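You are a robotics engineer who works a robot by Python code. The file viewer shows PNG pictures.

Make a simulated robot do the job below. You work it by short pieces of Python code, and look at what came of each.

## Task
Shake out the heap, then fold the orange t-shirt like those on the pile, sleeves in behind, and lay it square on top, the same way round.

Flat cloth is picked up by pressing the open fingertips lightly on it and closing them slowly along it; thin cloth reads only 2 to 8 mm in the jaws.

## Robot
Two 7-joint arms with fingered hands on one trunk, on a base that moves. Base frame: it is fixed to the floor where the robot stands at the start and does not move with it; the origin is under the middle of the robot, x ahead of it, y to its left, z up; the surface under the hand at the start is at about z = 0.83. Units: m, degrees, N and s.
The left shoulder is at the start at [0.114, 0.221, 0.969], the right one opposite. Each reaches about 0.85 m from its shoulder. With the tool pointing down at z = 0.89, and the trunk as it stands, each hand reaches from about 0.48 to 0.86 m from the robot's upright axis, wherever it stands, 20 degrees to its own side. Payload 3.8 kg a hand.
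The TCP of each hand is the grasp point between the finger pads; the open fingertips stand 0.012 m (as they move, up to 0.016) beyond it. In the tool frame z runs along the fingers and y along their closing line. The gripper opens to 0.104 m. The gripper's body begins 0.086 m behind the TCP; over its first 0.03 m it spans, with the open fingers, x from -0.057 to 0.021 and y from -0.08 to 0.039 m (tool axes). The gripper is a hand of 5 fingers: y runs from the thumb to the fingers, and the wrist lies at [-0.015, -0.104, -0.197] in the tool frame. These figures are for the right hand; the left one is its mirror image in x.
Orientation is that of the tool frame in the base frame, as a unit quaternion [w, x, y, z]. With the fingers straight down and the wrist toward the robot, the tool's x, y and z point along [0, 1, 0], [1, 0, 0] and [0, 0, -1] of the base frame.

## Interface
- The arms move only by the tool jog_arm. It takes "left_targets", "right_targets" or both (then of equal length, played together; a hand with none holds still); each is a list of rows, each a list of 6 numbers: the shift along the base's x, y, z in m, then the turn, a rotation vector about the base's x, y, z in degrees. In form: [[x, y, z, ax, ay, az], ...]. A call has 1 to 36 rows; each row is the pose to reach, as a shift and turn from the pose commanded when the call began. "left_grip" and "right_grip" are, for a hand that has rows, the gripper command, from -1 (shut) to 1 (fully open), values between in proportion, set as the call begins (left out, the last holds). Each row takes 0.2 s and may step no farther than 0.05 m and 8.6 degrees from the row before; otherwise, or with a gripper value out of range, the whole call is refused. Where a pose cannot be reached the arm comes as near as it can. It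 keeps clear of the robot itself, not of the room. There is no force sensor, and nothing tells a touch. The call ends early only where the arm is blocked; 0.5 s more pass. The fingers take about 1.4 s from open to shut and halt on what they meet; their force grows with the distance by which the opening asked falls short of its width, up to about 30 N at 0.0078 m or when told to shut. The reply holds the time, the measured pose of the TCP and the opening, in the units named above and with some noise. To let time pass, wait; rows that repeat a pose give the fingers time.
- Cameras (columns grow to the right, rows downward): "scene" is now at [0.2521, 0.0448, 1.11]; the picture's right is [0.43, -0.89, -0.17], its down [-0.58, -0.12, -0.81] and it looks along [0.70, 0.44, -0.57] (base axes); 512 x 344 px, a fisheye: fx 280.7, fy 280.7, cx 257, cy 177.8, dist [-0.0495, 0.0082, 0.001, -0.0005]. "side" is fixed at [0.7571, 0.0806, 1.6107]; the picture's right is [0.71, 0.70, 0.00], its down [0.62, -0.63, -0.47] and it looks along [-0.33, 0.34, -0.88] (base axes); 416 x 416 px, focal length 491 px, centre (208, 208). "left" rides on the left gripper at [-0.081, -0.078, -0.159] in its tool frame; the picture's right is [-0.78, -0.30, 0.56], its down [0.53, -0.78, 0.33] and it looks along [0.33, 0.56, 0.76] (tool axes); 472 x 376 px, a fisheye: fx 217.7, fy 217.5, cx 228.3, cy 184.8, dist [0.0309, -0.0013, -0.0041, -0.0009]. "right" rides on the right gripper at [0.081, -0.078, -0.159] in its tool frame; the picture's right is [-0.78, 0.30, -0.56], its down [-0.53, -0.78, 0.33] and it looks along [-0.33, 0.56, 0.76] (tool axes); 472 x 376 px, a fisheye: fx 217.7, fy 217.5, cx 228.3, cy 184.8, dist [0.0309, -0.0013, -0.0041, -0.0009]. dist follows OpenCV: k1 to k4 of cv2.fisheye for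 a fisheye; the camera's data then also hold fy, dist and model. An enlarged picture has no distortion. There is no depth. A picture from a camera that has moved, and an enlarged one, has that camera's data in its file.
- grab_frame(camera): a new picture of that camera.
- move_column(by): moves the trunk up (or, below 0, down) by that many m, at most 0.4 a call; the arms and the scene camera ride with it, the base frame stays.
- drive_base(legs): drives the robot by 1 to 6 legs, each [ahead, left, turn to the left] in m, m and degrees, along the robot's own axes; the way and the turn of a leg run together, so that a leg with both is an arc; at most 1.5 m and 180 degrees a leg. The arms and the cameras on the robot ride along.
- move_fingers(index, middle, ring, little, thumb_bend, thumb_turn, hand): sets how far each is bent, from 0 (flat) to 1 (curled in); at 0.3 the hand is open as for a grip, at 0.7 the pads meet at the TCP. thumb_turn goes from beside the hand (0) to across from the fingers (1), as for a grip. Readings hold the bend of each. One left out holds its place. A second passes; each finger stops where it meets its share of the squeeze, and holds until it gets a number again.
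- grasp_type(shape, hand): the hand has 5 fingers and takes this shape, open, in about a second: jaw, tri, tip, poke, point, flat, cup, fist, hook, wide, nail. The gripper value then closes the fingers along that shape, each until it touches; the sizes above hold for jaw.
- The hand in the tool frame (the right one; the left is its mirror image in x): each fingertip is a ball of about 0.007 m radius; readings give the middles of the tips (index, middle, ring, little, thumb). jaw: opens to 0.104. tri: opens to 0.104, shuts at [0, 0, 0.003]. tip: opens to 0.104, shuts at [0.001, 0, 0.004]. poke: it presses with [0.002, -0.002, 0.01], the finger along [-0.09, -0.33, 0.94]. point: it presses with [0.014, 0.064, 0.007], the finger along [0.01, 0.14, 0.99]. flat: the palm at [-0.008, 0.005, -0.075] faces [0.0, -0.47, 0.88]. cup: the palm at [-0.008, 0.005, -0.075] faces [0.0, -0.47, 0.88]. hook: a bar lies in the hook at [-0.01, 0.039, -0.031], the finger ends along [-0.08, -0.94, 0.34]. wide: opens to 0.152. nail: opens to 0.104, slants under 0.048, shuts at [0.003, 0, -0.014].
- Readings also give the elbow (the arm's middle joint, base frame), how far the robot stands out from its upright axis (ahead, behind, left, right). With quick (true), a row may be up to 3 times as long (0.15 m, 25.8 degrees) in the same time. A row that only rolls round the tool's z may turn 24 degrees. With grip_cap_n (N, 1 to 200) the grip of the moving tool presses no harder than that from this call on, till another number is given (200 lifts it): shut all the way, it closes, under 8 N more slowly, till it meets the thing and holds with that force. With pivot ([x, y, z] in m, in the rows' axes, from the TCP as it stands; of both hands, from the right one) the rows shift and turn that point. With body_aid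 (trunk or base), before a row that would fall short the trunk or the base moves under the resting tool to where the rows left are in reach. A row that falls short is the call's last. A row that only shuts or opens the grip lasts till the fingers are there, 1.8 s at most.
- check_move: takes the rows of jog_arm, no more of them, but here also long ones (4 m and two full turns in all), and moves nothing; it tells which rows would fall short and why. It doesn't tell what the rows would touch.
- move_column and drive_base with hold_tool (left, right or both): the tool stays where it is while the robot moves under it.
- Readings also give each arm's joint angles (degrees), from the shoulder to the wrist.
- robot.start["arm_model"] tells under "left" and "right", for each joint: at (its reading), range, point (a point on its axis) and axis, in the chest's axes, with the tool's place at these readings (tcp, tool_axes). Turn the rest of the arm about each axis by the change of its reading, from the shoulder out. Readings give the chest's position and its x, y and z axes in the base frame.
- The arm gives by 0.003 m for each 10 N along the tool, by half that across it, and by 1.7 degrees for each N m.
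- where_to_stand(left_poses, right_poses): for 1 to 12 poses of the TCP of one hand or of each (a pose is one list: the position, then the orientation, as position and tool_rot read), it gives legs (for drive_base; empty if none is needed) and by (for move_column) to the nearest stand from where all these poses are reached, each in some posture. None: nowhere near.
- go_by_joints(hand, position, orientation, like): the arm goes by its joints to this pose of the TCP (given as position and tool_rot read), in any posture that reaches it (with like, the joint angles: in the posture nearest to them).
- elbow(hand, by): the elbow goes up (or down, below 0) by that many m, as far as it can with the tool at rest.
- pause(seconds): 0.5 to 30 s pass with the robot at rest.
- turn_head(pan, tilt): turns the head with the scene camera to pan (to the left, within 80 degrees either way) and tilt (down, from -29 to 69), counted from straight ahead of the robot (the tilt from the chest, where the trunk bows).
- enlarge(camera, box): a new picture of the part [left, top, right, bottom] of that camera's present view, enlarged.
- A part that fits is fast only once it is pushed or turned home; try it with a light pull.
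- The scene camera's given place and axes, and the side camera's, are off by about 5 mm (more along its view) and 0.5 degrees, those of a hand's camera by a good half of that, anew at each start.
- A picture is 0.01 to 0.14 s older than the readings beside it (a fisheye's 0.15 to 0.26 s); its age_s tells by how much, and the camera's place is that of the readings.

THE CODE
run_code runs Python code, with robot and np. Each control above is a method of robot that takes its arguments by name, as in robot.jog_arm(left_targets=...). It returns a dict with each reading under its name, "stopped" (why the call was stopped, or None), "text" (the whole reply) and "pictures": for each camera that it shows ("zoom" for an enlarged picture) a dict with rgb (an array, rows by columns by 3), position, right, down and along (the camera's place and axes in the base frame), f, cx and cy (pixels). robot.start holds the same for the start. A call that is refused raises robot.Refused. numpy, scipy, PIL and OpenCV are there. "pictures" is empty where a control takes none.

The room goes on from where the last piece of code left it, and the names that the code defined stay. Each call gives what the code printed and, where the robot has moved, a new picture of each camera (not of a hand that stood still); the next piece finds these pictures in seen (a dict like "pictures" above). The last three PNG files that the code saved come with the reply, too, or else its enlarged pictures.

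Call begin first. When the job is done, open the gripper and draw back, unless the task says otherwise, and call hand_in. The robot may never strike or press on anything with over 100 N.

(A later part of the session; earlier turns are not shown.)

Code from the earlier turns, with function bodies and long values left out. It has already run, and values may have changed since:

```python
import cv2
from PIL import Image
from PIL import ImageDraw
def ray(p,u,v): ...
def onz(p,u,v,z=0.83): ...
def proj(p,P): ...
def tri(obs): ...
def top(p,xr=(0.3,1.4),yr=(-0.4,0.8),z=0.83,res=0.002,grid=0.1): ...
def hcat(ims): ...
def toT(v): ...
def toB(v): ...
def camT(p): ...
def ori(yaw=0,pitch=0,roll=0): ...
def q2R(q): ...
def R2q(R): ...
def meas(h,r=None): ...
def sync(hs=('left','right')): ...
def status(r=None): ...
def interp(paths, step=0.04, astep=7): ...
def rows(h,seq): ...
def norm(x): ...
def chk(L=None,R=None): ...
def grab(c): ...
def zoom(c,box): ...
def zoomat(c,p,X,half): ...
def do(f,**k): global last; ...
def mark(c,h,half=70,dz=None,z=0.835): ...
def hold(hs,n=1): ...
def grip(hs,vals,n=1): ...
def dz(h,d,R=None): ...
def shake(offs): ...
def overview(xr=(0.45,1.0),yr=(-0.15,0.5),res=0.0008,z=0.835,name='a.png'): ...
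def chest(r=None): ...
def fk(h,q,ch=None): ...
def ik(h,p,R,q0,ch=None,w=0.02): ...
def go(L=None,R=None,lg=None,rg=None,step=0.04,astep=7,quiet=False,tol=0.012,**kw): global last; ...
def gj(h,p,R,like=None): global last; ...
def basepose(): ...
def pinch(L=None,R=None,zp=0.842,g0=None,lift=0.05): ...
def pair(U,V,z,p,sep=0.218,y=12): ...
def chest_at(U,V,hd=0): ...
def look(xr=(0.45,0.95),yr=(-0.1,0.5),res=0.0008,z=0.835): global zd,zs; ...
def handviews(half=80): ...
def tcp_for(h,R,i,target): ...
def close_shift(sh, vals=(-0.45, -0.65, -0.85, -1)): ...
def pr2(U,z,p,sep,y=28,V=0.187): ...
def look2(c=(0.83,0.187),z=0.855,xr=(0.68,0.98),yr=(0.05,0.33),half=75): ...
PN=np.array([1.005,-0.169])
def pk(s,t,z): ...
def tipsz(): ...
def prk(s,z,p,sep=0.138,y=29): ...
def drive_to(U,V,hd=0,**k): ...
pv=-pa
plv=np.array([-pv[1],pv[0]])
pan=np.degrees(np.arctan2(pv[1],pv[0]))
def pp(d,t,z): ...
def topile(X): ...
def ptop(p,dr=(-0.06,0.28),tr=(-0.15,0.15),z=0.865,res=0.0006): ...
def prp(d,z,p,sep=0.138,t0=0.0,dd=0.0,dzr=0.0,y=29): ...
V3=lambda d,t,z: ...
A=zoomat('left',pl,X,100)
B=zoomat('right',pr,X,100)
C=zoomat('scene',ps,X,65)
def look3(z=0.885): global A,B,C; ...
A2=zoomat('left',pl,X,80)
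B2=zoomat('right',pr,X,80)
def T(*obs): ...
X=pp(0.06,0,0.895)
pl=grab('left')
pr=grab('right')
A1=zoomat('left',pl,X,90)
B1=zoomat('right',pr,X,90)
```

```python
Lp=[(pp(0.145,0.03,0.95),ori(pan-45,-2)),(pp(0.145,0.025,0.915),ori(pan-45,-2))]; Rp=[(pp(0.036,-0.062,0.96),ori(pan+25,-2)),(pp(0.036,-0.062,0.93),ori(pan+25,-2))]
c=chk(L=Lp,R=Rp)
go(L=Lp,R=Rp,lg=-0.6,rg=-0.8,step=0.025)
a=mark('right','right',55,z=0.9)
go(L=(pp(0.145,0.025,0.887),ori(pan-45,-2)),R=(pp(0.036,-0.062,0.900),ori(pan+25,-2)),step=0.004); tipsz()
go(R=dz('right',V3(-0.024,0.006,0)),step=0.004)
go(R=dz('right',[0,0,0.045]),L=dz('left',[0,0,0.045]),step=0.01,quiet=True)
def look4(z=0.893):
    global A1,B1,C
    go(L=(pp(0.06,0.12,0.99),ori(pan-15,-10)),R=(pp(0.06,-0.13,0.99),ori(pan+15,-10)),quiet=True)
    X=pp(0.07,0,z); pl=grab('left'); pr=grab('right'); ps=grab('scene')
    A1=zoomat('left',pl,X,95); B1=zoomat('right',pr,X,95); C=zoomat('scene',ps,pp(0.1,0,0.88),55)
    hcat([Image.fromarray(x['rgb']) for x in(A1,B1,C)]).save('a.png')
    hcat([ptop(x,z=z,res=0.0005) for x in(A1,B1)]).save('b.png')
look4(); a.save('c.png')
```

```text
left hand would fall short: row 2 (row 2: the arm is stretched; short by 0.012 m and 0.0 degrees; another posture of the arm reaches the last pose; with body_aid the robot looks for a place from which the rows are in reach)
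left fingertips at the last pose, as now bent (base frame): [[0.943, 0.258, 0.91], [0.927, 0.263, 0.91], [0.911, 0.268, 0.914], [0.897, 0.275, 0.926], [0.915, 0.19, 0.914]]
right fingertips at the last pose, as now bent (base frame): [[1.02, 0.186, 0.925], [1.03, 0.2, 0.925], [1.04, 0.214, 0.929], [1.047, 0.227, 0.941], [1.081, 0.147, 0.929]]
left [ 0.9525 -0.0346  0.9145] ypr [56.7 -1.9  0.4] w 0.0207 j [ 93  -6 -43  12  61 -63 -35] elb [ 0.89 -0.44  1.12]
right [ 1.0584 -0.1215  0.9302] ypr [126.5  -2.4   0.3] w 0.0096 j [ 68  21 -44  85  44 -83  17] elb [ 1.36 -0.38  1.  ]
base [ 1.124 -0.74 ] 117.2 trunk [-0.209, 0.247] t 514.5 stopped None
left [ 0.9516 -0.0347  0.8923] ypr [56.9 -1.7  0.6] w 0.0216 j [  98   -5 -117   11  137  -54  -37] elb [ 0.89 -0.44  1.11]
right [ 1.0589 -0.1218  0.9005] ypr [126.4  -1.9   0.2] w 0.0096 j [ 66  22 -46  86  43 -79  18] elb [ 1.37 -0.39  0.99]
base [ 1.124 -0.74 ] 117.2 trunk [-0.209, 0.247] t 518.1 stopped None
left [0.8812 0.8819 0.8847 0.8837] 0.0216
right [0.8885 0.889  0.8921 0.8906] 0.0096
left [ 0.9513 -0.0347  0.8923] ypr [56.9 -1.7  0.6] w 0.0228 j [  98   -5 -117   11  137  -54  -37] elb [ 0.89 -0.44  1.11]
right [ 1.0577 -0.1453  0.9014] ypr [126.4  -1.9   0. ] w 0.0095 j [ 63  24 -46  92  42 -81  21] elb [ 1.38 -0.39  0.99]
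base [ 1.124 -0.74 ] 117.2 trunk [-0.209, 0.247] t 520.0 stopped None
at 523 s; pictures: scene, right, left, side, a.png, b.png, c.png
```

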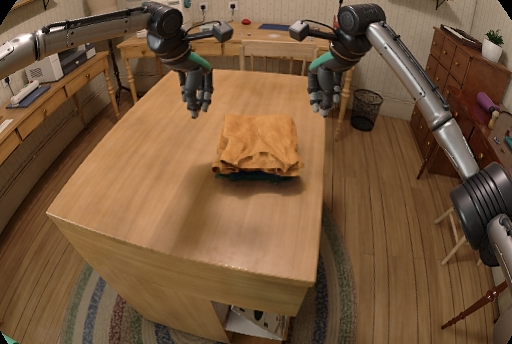

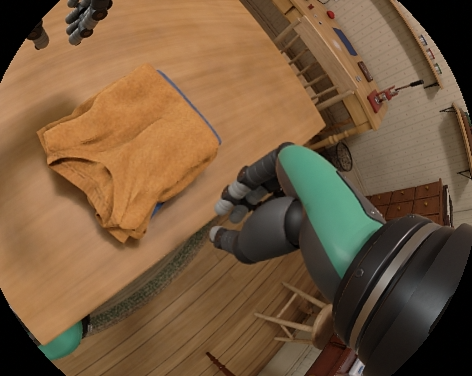

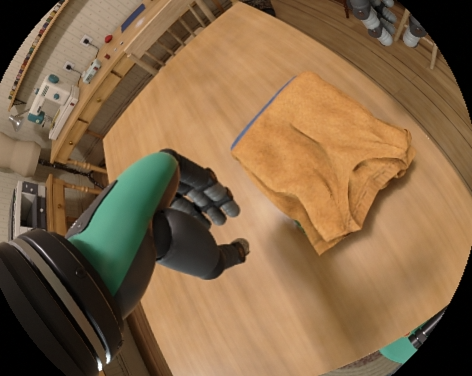

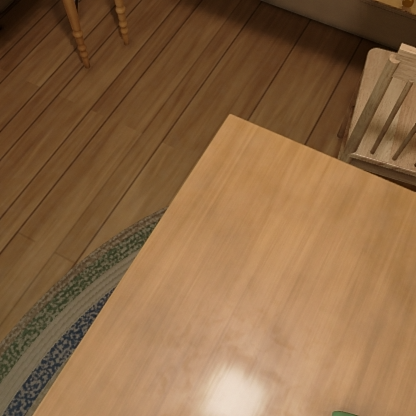

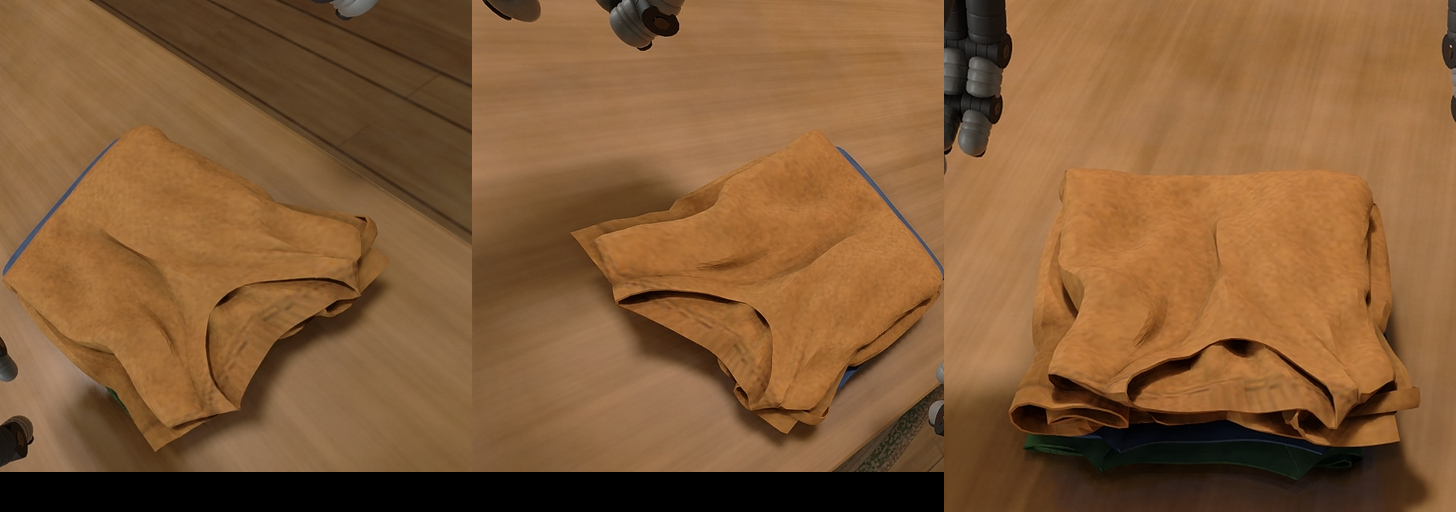

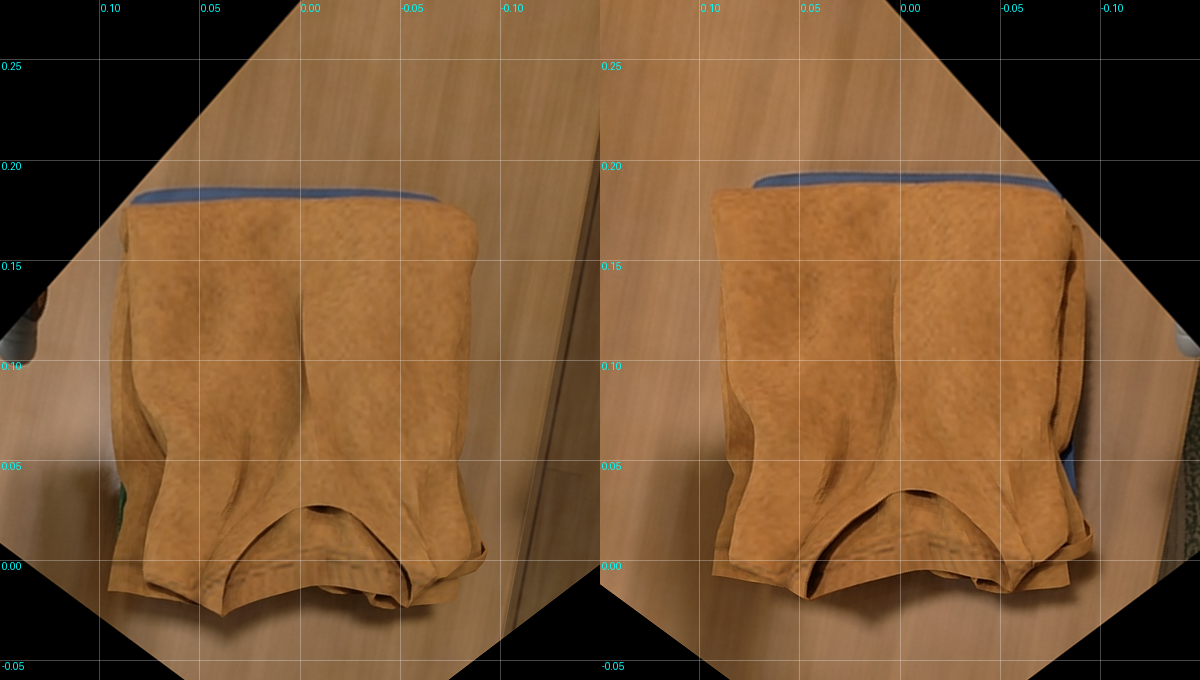

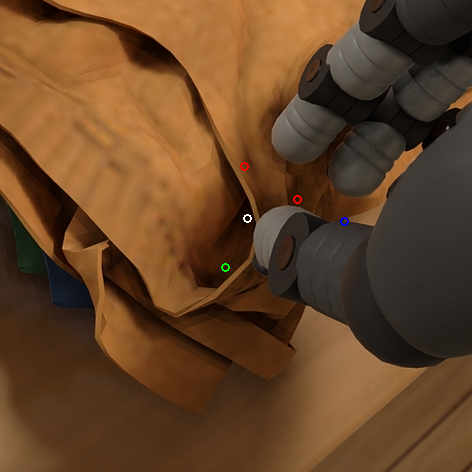

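```python
go(L=(pp(-0.02,0.16,1.05),ori(pan-20,5)),R=(pp(-0.02,-0.16,1.05),ori(pan+20,5)),quiet=True)
gj('left',pp(-0.02,0.16,1.05),ori(pan-20,5),[75,45,-45,100,60,-80,20])
drive_to(1.114,-0.695,101.5)
Lp=[(pp(0.15,0.07,0.96),ori(pan-32,0)),(pp(0.15,0.06,0.915),ori(pan-32,-2))]; Rp=[(pp(0.15,-0.07,0.96),ori(pan+32,0)),(pp(0.15,-0.06,0.915),ori(pan+32,-2))]
c=chk(L=Lp+[(pp(0.17,0.06,0.88),ori(pan-32,-2))],R=Rp+[(pp(0.17,-0.06,0.88),ori(pan+32,-2))])
if 'every row' in c['text']:
    go(L=Lp,R=Rp,lg=-0.6,rg=-0.6,step=0.025,quiet=True)
    for z in(0.895,0.888,0.884,0.881):
        go(L=(pp(0.15,0.06,z),ori(pan-32,-2)),R=(pp(0.15,-0.06,z),ori(pan+32,-2)),step=0.004,quiet=True); print(z,meas('left')[0][2],meas('right')[0][2])
        if min(meas('left')[0][2],meas('right')[0][2])-z>0.002: break
    ps=grab('scene'); C0=zoomat('scene',ps,pp(0.1,0,0.88),60)
    go(L=dz('left',V3(0.018,0.001,0)),R=dz('right',V3(0.018,-0.001,0)),step=0.003)
    ps=grab('scene'); C1=zoomat('scene',ps,pp(0.1,0,0.88),60)
    go(R=dz('right',[0,0,0.05]),L=dz('left',[0,0,0.05]),step=0.01,quiet=True)
    look4(); hcat([Image.fromarray(x['rgb']) for x in(C0,C1)]).save('c.png')
```

```text
left [ 0.8524 -0.2215  1.0501] ypr [81.5  4.9  0.1] w 0.0213 j [ 78  49 -47 108  63 -83  28] elb [ 0.66 -0.58  1.08]
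right [ 1.1647 -0.1596  1.0504] ypr [121.2   4.8   0.2] w 0.0095 j [ 67  37 -31 108  52 -94  23] elb [ 1.45 -0.4   1.03]
base [ 1.124 -0.74 ] 117.2 trunk [-0.214, 0.243] t 528.4 stopped None
left [ 0.843  -0.1735  1.0474] ypr [81.4  4.8  0. ] w 0.0213 j [ 78  49 -47 108  63 -83  28] elb [ 0.65 -0.53  1.08]
right [ 1.156  -0.1118  1.0507] ypr [121.2   4.7   0.2] w 0.0095 j [ 67  37 -31 108  52 -94  23] elb [ 1.44 -0.35  1.03]
base [ 1.114 -0.698] 116.9 trunk [-0.214, 0.243] t 529.9 stopped None
every row is in reach
left fingertips at the last pose, as now bent (base frame): [[0.888, 0.247, 0.878], [0.872, 0.25, 0.878], [0.856, 0.251, 0.882], [0.841, 0.256, 0.894], [0.88, 0.213, 0.88]]
right fingertips at the last pose, as now bent (base frame): [[0.976, 0.287, 0.875], [0.984, 0.301, 0.875], [0.992, 0.316, 0.878], [0.998, 0.331, 0.891], [1.0, 0.279, 0.877]]
0.895 0.8985999999999998 0.8964999999999999
0.888 0.8945999999999998 0.8922999999999999
left [ 0.9127 -0.0195  0.8924] ypr [69.4 -1.8 -0.1] w 0.0222 j [ 80  14 -57  52  59 -64  -3] elb [ 0.79 -0.42  1.05]
right [1.0299 0.0018 0.891 ] ypr [ 1.337e+02 -1.900e+00  1.000e-01] w 0.0202 j [ 75   9 -44  52  48 -68  -6] elb [ 1.29 -0.32  1.03]
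base [ 1.114 -0.698] 116.9 trunk [-0.214, 0.243] t 536.7 stopped None
at 541 s; pictures: scene, right, left, side, a.png, b.png, c.png
```

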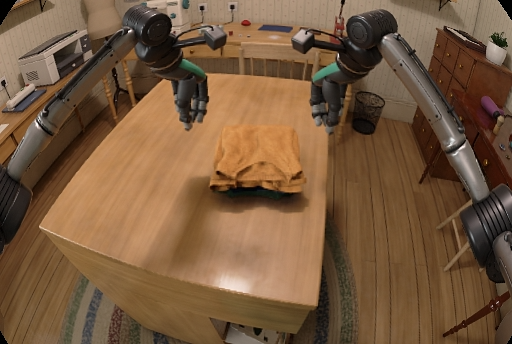

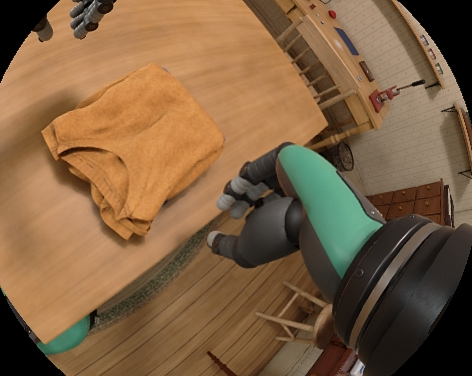

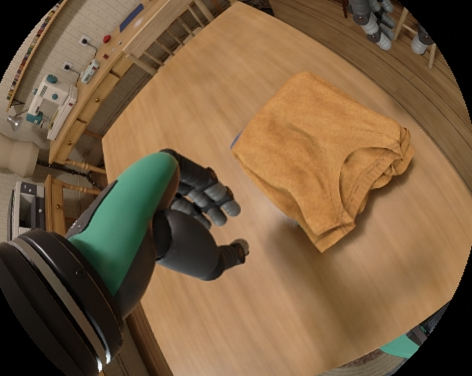

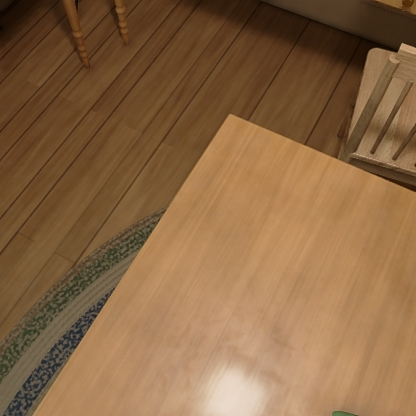

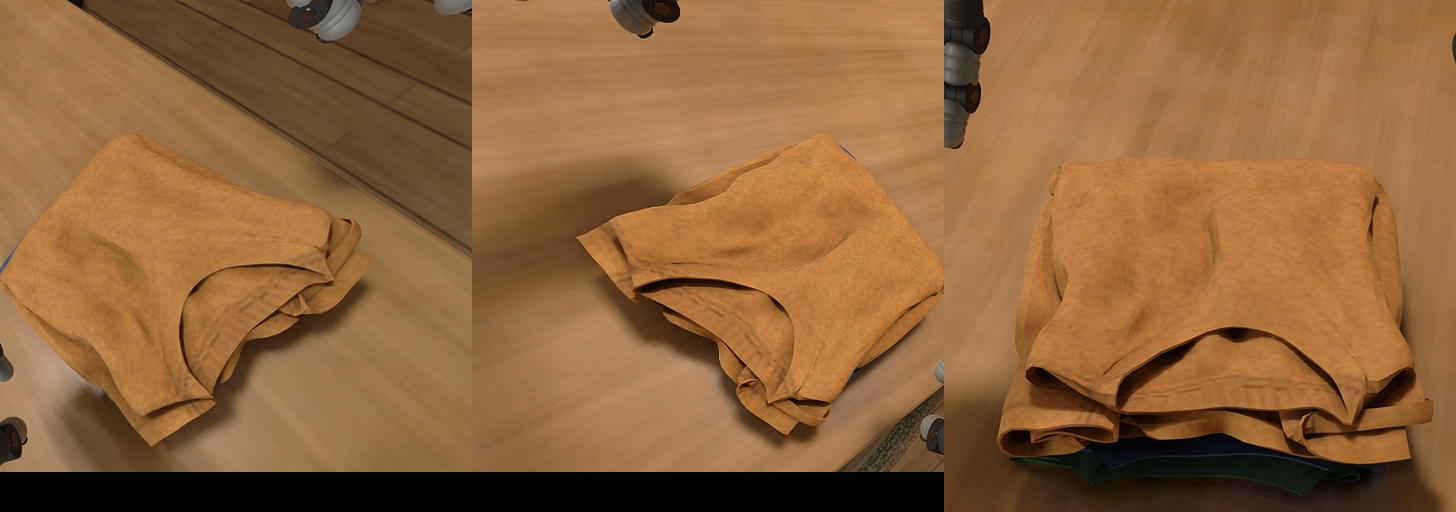

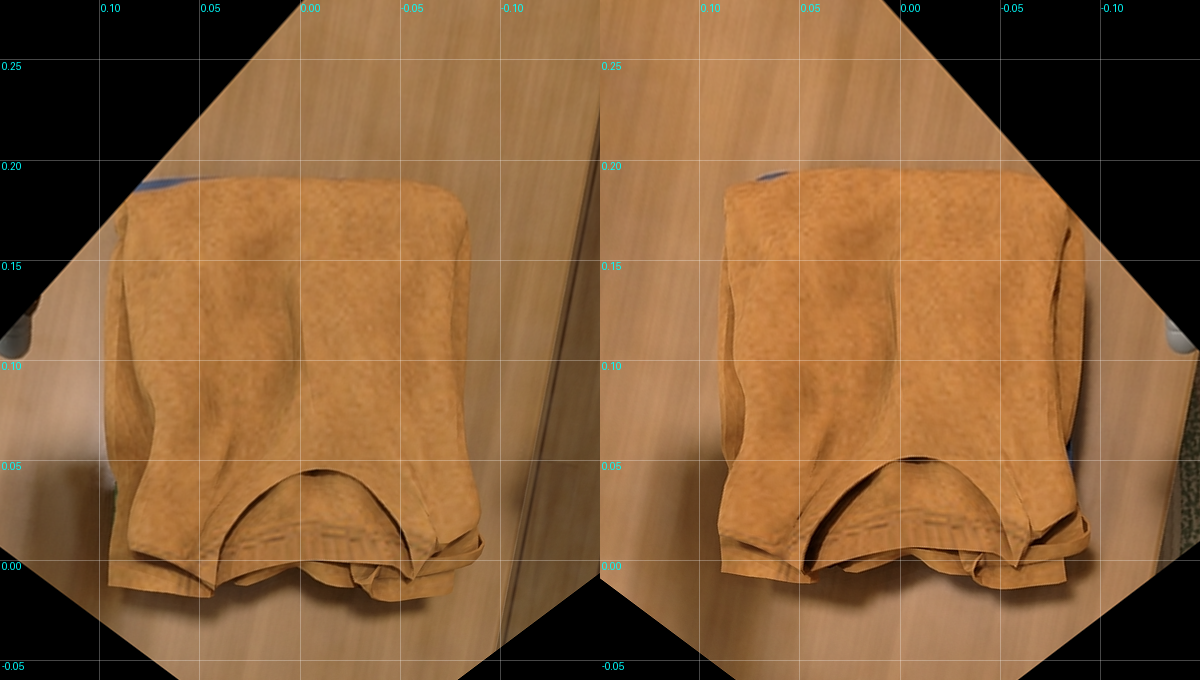

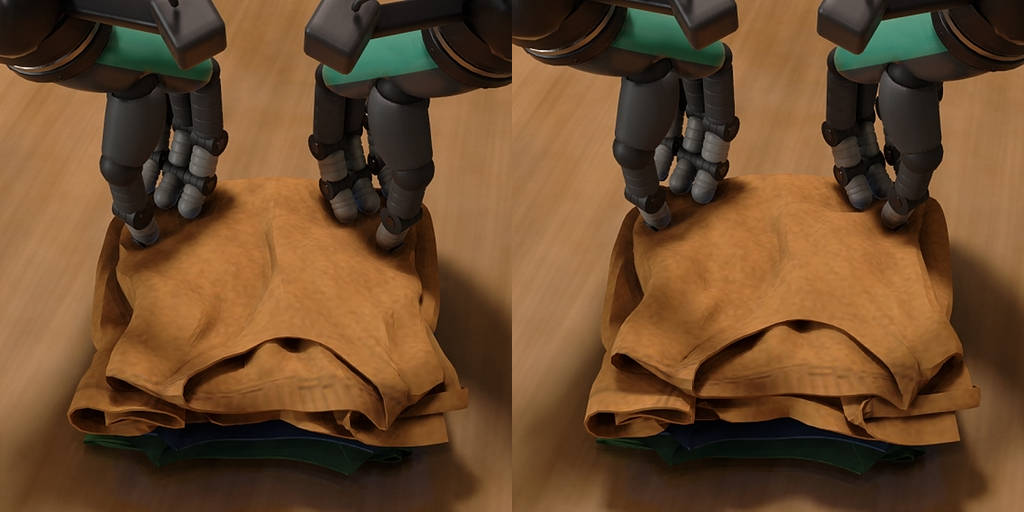

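```python
def sides():
    global A2,B2
    go(L=(pp(0.14,0.19,0.92),ori(pan-55,15)),R=(pp(0.14,-0.19,0.92),ori(pan+55,15)),quiet=True)
    X=pp(0.10,0,0.875); pl=grab('left'); pr=grab('right')
    A2=zoomat('left',pl,X,80); B2=zoomat('right',pr,X,80)
    hcat([Image.fromarray(x['rgb']) for x in(A2,B2)]).save('a.png')
    ims=[]
    for p,t in((A2,0.088),(B2,-0.088)):
        ds=np.arange(-0.05,0.26,0.0004); zz=np.arange(0.93,0.81,-0.0004); D,Z=np.meshgrid(ds,zz)
        Pts=np.concatenate([PN+D[...,None]*pv+t*plv,Z[...,None]],-1); uv=proj(p,Pts).astype(np.float32)
        I=Image.fromarray(cv2.remap(np.ascontiguousarray(p['rgb']),uv[...,0],uv[...,1],cv2.INTER_CUBIC)); Dr=ImageDraw.Draw(I,'RGBA')
        for d in np.arange(-0.04,0.25,0.02): x=(d+0.05)/0.0004; Dr.line([(x,0),(x,300)],fill=(255,255,255,70)); Dr.text((x,0),'%.2f'%d,fill='cyan')
        for z in np.arange(0.83,0.92,0.02): y=(0.93-z)/0.0004; Dr.line([(0,y),(800,y)],fill=(255,255,255,70)); Dr.text((0,y),'%.2f'%z,fill='cyan')
        ims.append(np.array(I))
    Image.fromarray(np.vstack(ims)).save('b.png')
go(L=(pp(0.08,0.19,0.99),ori(pan-25,0)),R=(pp(0.08,-0.19,0.99),ori(pan+25,0)),quiet=True)
sides(); status()
```

```text
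left [ 0.789  -0.073   0.9222] ypr [46.6 15.   0. ] w 0.0213 j [ 69  36 -41  63  90 -64 -46] elb [ 0.69 -0.5   1.03]
right [1.1622 0.0038 0.9189] ypr [156.2  14.9  -0. ] w 0.0196 j [ 63  28 -27  64  77 -71 -46] elb [ 1.4  -0.35  1.  ]
base [ 1.114 -0.698] 116.9 trunk [-0.214, 0.243] t 544.7 stopped None
at 545 s; pictures: scene, right, left, side, a.png, b.png
```

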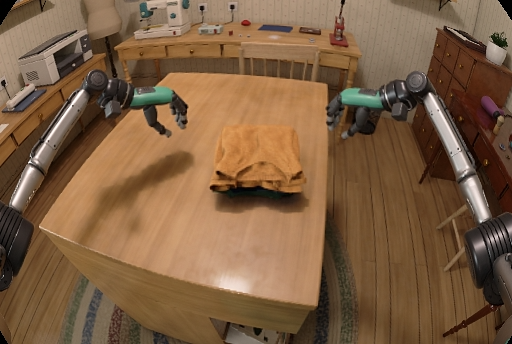

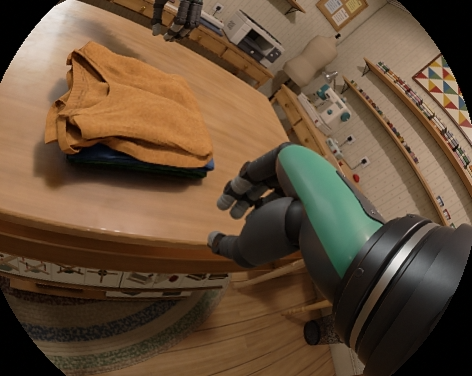

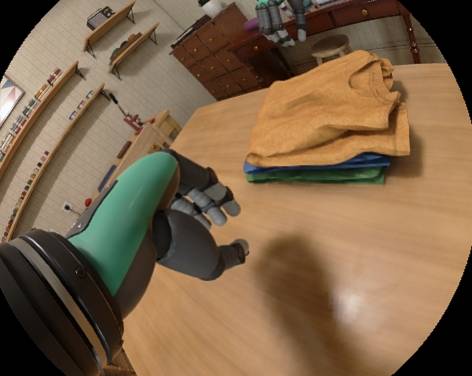

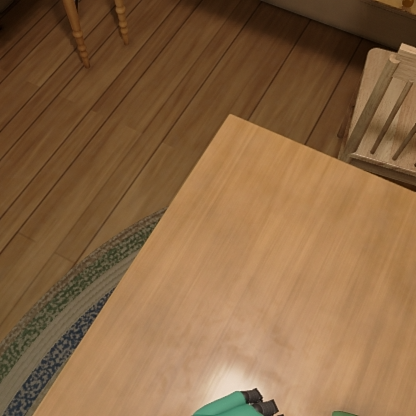

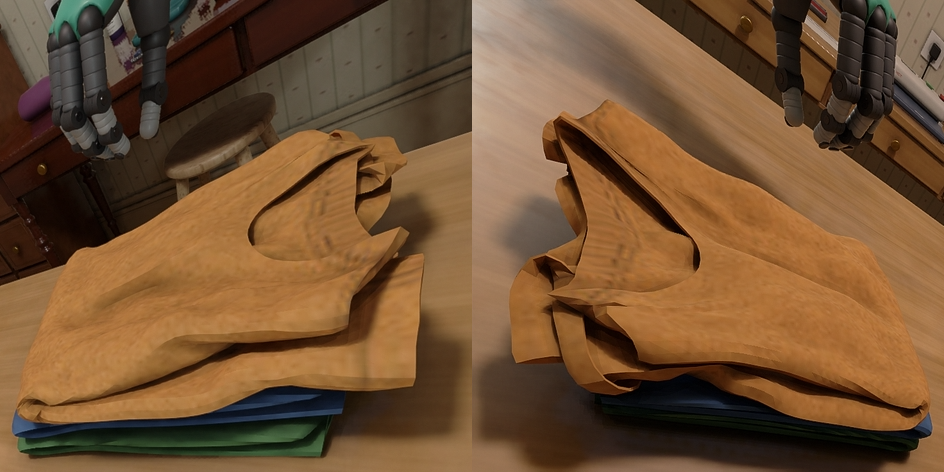

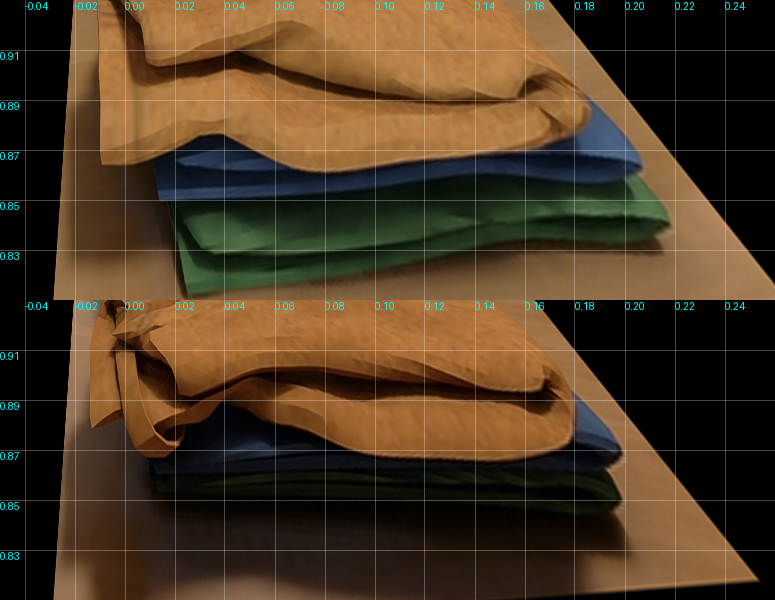

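```python
go(L=(pp(0.12,0.17,1.0),ori(pan-30,0)),R=(pp(0.12,-0.17,1.0),ori(pan+30,0)),lg=-0.2,rg=-0.2,quiet=True)
oL=ori(pan-30,-9); oR=ori(pan+30,-9)
Lp=[(pp(0.19,0.07,0.96),ori(pan-30,-5)),(pp(0.191,0.060,0.92),oL)]; Rp=[(pp(0.19,-0.07,0.96),ori(pan+30,-5)),(pp(0.191,-0.060,0.92),oR)]
c=chk(L=Lp+[(pp(0.191,0.06,0.889),oL),(pp(0.203,0.06,0.893),oL)],R=Rp+[(pp(0.191,-0.06,0.889),oR),(pp(0.203,-0.06,0.893),oR)])
if 'every row' in c['text']:
    go(L=Lp,R=Rp,step=0.025)
    hcat([mark('left','left',55,z=0.885),mark('right','right',55,z=0.885)]).save('a.png')
```

```text
left hand would fall short: row 2, 3, 4 (row 2: the arm is stretched; short by 0.01 m and 1.0 degrees; the last pose is in reach with the trunk moved by -0.05 m; with body_aid the robot looks for a place from which the rows are in reach)
right hand would fall short: row 2, 3, 4 (row 2: the arm is stretched; short by 0.01 m and 1.0 degrees; the last pose is in reach with the trunk moved by -0.05 m; with body_aid the robot looks for a place from which the rows are in reach)
left fingertips at the last pose, as now bent (base frame): [[0.874, 0.287, 0.887], [0.857, 0.288, 0.887], [0.841, 0.29, 0.891], [0.826, 0.294, 0.903], [0.865, 0.232, 0.897]]
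right fingertips at the last pose, as now bent (base frame): [[0.948, 0.325, 0.884], [0.957, 0.339, 0.884], [0.966, 0.354, 0.887], [0.97, 0.368, 0.899], [0.998, 0.3, 0.894]]
at 546 s; pictures: scene, right, left, side
```

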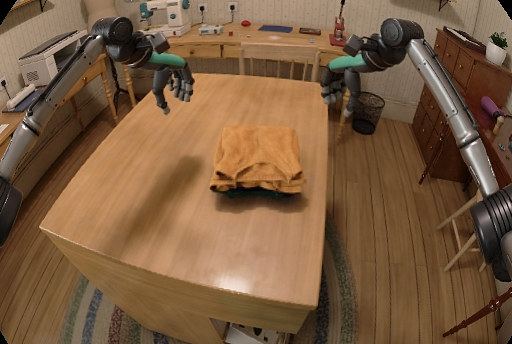

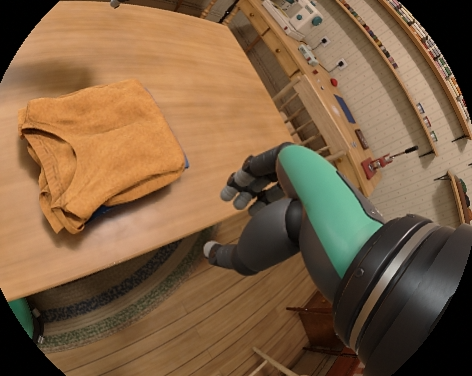

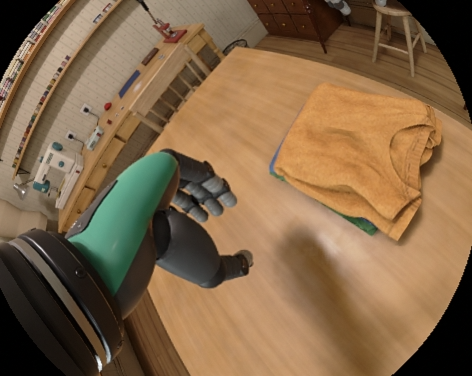

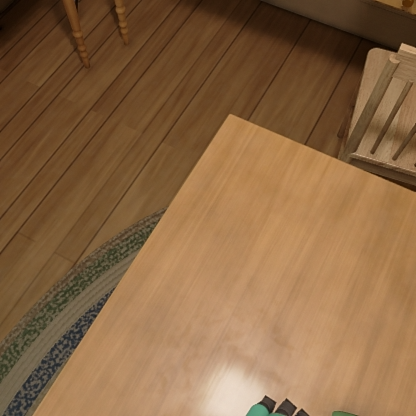

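```python
go(L=dz('left',[0,0,0.08]),R=dz('right',[0,0,0.08]),quiet=True)
do('move_column',by=-0.07)
c=chk(L=Lp+[(pp(0.191,0.06,0.889),oL),(pp(0.203,0.06,0.893),oL)],R=Rp+[(pp(0.191,-0.06,0.889),oR),(pp(0.203,-0.06,0.893),oR)])
if 'every row' in c['text']:
    go(L=Lp,R=Rp,step=0.025)
    hcat([mark('left','left',55,z=0.885),mark('right','right',55,z=0.885)]).save('a.png')
```

```text
left [ 0.8138 -0.0875  1.0142] ypr [71.3  0.2  0.3] w 0.0415 j [ 87  28 -31  79  57 -96   0] elb [ 0.71 -0.43  1.  ]
right [ 1.1469 -0.0198  1.0116] ypr [131.3   0.6  -0.2] w 0.0393 j [ 84  23 -25  80  50 -99  -2] elb [ 1.36 -0.29  0.98]
base [ 1.114 -0.698] 116.9 trunk [-0.144, 0.313] t 548.5 stopped None
every row is in reach
left fingertips at the last pose, as now bent (base frame): [[0.874, 0.29, 0.883], [0.857, 0.29, 0.883], [0.841, 0.292, 0.887], [0.826, 0.296, 0.898], [0.866, 0.234, 0.893]]
right fingertips at the last pose, as now bent (base frame): [[0.948, 0.327, 0.882], [0.957, 0.341, 0.882], [0.966, 0.356, 0.885], [0.97, 0.37, 0.897], [0.998, 0.302, 0.892]]
left [0.907  0.0056 0.9183] ypr [71.5 -9.4 -0.3] w 0.0415 j [ 98   2 -41  36  48 -82  -7] elb [ 0.83 -0.37  1.04]
right [1.0267 0.0303 0.9177] ypr [131.6  -9.3   0.2] w 0.0392 j [ 97   0 -36  35  42 -83  -8] elb [ 1.24 -0.29  1.04]
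base [ 1.114 -0.698] 116.9 trunk [-0.144, 0.313] t 550.6 stopped None
at 551 s; pictures: scene, right, left, side, a.png
```

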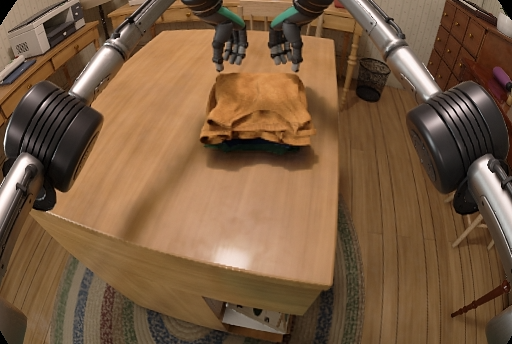

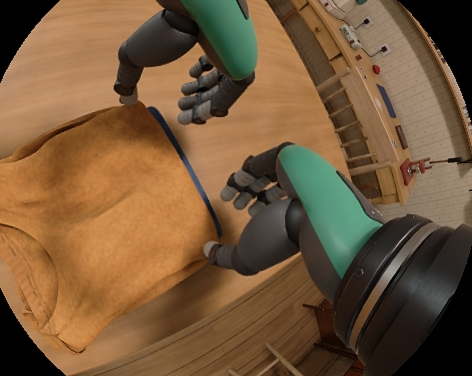

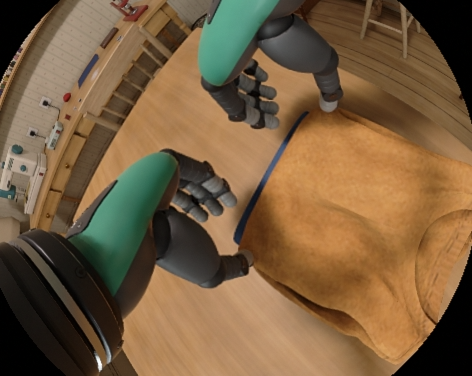

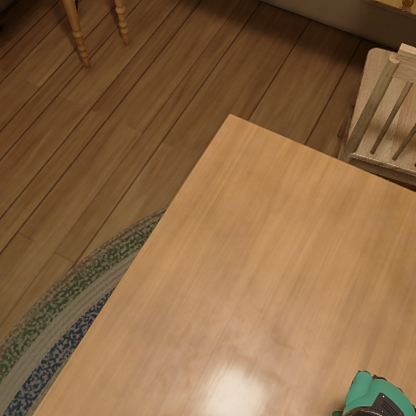

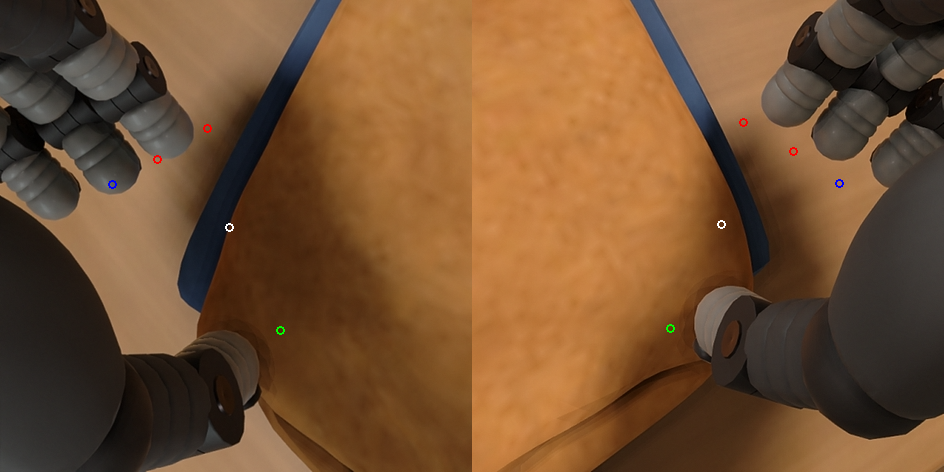

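```python
go(L=(pp(0.183,0.058,0.912),oL),R=(pp(0.187,-0.058,0.912),oR),quiet=True)
go(L=(pp(0.183,0.058,0.8915),oL),R=(pp(0.187,-0.058,0.8915),oR),step=0.004,quiet=True); tipsz()
for g in(-0.4,-0.6,-0.8,-1):
    go(L=dz('left',V3(-0.002,0.001,-0.0005)),R=dz('right',V3(-0.002,-0.001,-0.0005)),lg=g,rg=g,quiet=True,grip_cap_n=8); tipsz()
ps=grab('scene'); C0=zoomat('scene',ps,pp(0.1,0,0.88),70)
go(L=dz('left',V3(0.004,0,0.006)),R=dz('right',V3(0.004,0,0.006)),step=0.003,quiet=True)
go(L=dz('left',V3(0.020,0,0)),R=dz('right',V3(0.018,0,0)),step=0.003)
ps=grab('scene'); C1=zoomat('scene',ps,pp(0.1,0,0.88),70)
hcat([Image.fromarray(x['rgb']) for x in(C0,C1)]).save('c.png'); handviews()
```

```text
left [0.8746 0.875  0.8791 0.8841] 0.0417
right [0.8735 0.8741 0.8768 0.8839] 0.0404
left [0.8757 0.8758 0.879  0.8847] 0.0319
right [0.8764 0.8759 0.8793 0.8846] 0.0334
left [0.8765 0.8763 0.8798 0.8826] 0.0213
right [0.8768 0.8768 0.88   0.8835] 0.0211
left [0.8782 0.8786 0.8816 0.8836] 0.0155
right [0.8757 0.8764 0.88   0.8812] 0.0147
left [0.8777 0.8784 0.882  0.8841] 0.0129
right [0.8763 0.8774 0.881  0.8819] 0.0114
left [0.9059 0.0149 0.8938] ypr [71.5 -9.3 -0.2] w 0.0123 j [ 98   0 -41  30  48 -78 -10] elb [ 0.84 -0.37  1.04]
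right [1.0258 0.0409 0.8919] ypr [131.6  -9.3   0.2] w 0.0107 j [ 97  -2 -35  27  42 -78 -12] elb [ 1.23 -0.29  1.04]
base [ 1.114 -0.698] 116.9 trunk [-0.144, 0.313] t 560.1 stopped None
at 560 s; pictures: scene, right, left, side, c.png, a.png
```

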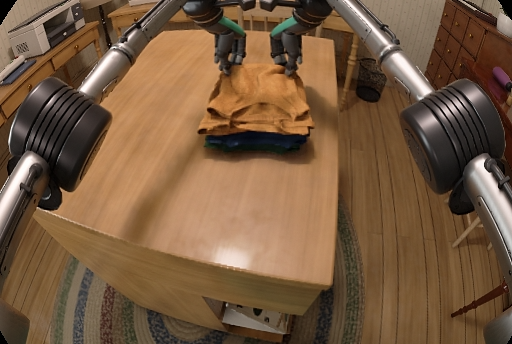

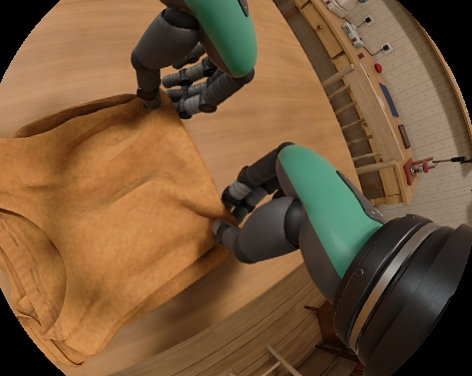

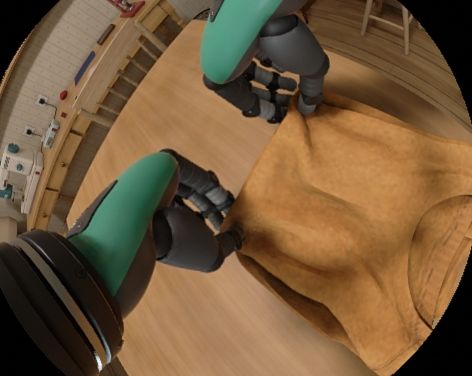

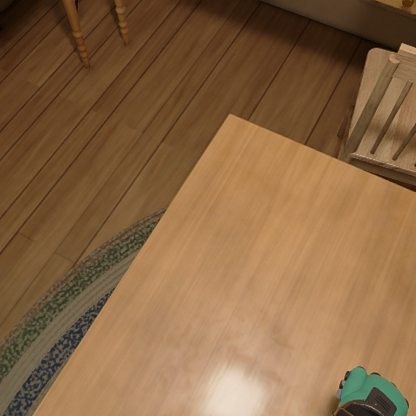

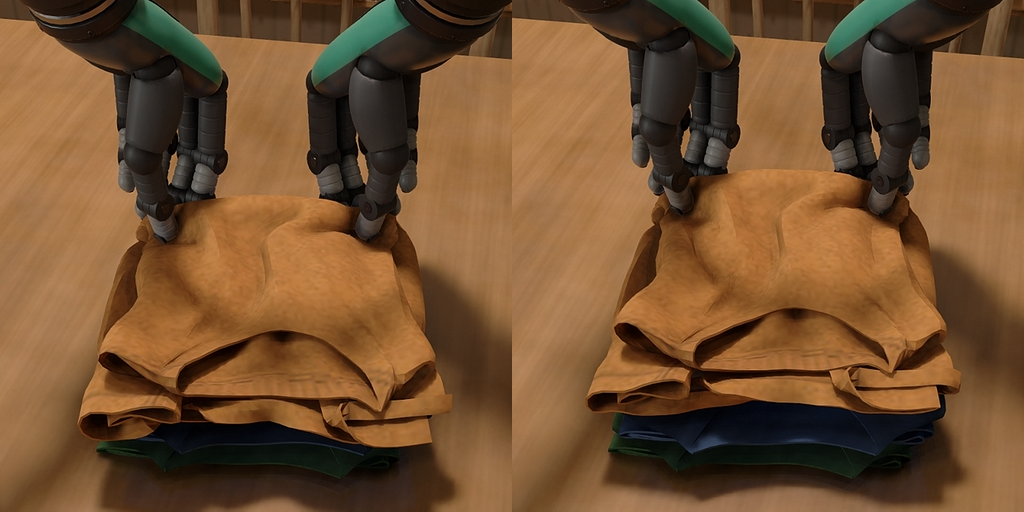

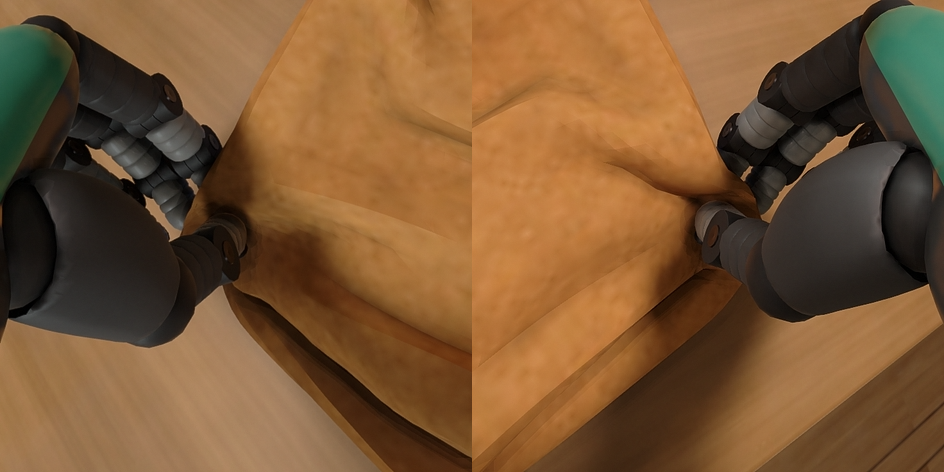

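```python
go(L=dz('left',V3(0.0,0,-0.002)),R=dz('right',V3(0.0,0,-0.002)),quiet=True)
for g in(-0.65,-0.45,-0.3):
    go(L=[dz('left',V3(0.003,-0.0005,0.002))]*2,R=[dz('right',V3(0.003,0.0005,0.002))]*2,lg=g,rg=g,quiet=True)
go(L=[dz('left',V3(0.0,0,0.02)),dz('left',V3(-0.02,0.02,0.07),ori(pan-25,-3))],R=[dz('right',V3(0.0,0,0.02)),dz('right',V3(-0.02,-0.02,0.07),ori(pan+25,-3))],step=0.01)
look4()
import shutil; shutil.copy('b.png','c.png')
go(L=(pp(0.08,0.19,0.99),ori(pan-25,0)),R=(pp(0.08,-0.19,0.99),ori(pan+25,0)),quiet=True)
sides()
```

```text
STOPPED/SHORT None 0.06536913176684185
left [0.9055 0.0215 0.9104] ypr [71.5 -9.3 -0.2] w 0.0342 j [105  -5 -40  14  49 -74 -16] elb [ 0.87 -0.37  1.08]
right [1.025  0.0456 0.914 ] ypr [131.6  -9.3   0.2] w 0.0345 j [105  -6 -32  15  40 -76 -16] elb [ 1.21 -0.3   1.08]
base [ 1.114 -0.698] 116.9 trunk [-0.143, 0.313] t 565.9 stopped None
Traceback (most recent call last):
  File "code88", line 5, in <module>
    go(L=[dz('left',V3(0.0,0,0.02)),dz('left',V3(-0.02,0.02,0.07),ori(pan-25,-3))],R=[dz('right',V3(0.0,0,0.02)),dz('right',V3(-0.02,-0.02,0.07),ori(pan+25,-3))],step=0.01)
    ~~^^^^^^^^^^^^^^^^^^^^^^^^^^^^^^^^^^^^^^^^^^^^^^^^^^^^^^^^^^^^^^^^^^^^^^^^^^^^^^^^^^^^^^^^^^^^^^^^^^^^^^^^^^^^^^^^^^^^^^^^^^^^^^^^^^^^^^^^^^^^^^^^^^^^^^^^^^^^^^^^^^^^^^
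  File "code17", line 39, in go
    print('STOPPED/SHORT',last['stopped'],err); sync(list(seq)); status(); raise RuntimeError('stopped')
                                                                           ^^^^^^^^^^^^^^^^^^^^^^^^^^^^^
RuntimeError: stopped
at 566 s; pictures: scene, right, left, side
```

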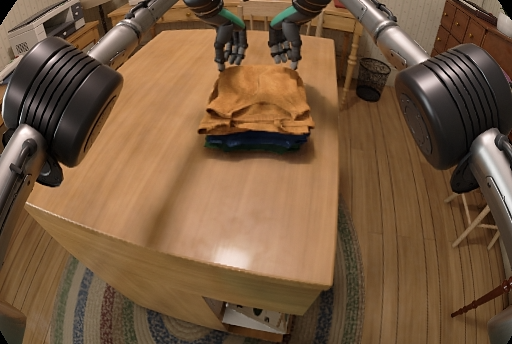

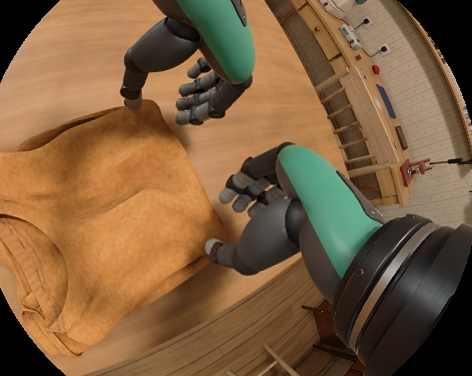

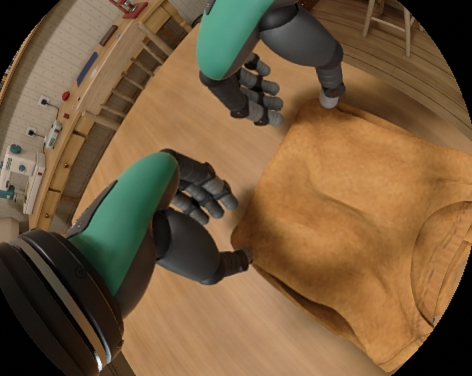

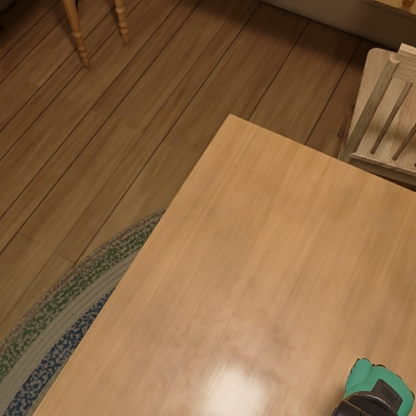

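```python
go(L=[dz('left',V3(0.0,0.0,0.012),ori(pan-30,0)),dz('left',V3(-0.01,0.015,0.06),ori(pan-25,12))],R=[dz('right',V3(0.0,0,0.012),ori(pan+30,0)),dz('right',V3(-0.01,-0.015,0.06),ori(pan+25,12))],step=0.015)
go(L=(pp(0.08,0.15,1.0),ori(pan-20,5)),R=(pp(0.08,-0.15,1.0),ori(pan+20,5)),quiet=True)
do('move_column',by=0.07)
look4()
import shutil; shutil.copy('b.png','c.png')
go(L=(pp(0.08,0.19,0.99),ori(pan-25,0)),R=(pp(0.08,-0.19,0.99),ori(pan+25,0)),quiet=True)
sides()
```

```text
left [0.8912 0.0104 0.9694] ypr [76.6 12.2 -0. ] w 0.0342 j [ 85  16 -37  70  44 -74   7] elb [ 0.77 -0.4   0.98]
right [1.0421 0.0391 0.9756] ypr [1.264e+02 1.190e+01 1.000e-01] w 0.0345 j [ 83  13 -32  70  40 -77   4] elb [ 1.31 -0.29  0.97]
base [ 1.114 -0.698] 116.9 trunk [-0.143, 0.313] t 567.8 stopped None
left [ 0.841  -0.118   1.0688] ypr [81.9  4.8 -0.1] w 0.0342 j [ 72  26 -28  92  45 -95  13] elb [ 0.72 -0.47  1.03]
right [ 1.1352 -0.0598  1.0693] ypr [ 1.215e+02  4.600e+00 -1.000e-01] w 0.0345 j [ 71  23 -25  92  42 -97  11] elb [ 1.37 -0.33  1.03]
base [ 1.114 -0.698] 116.9 trunk [-0.213, 0.243] t 570.5 stopped None
at 575 s; pictures: scene, right, left, side, c.png, a.png, b.png
```

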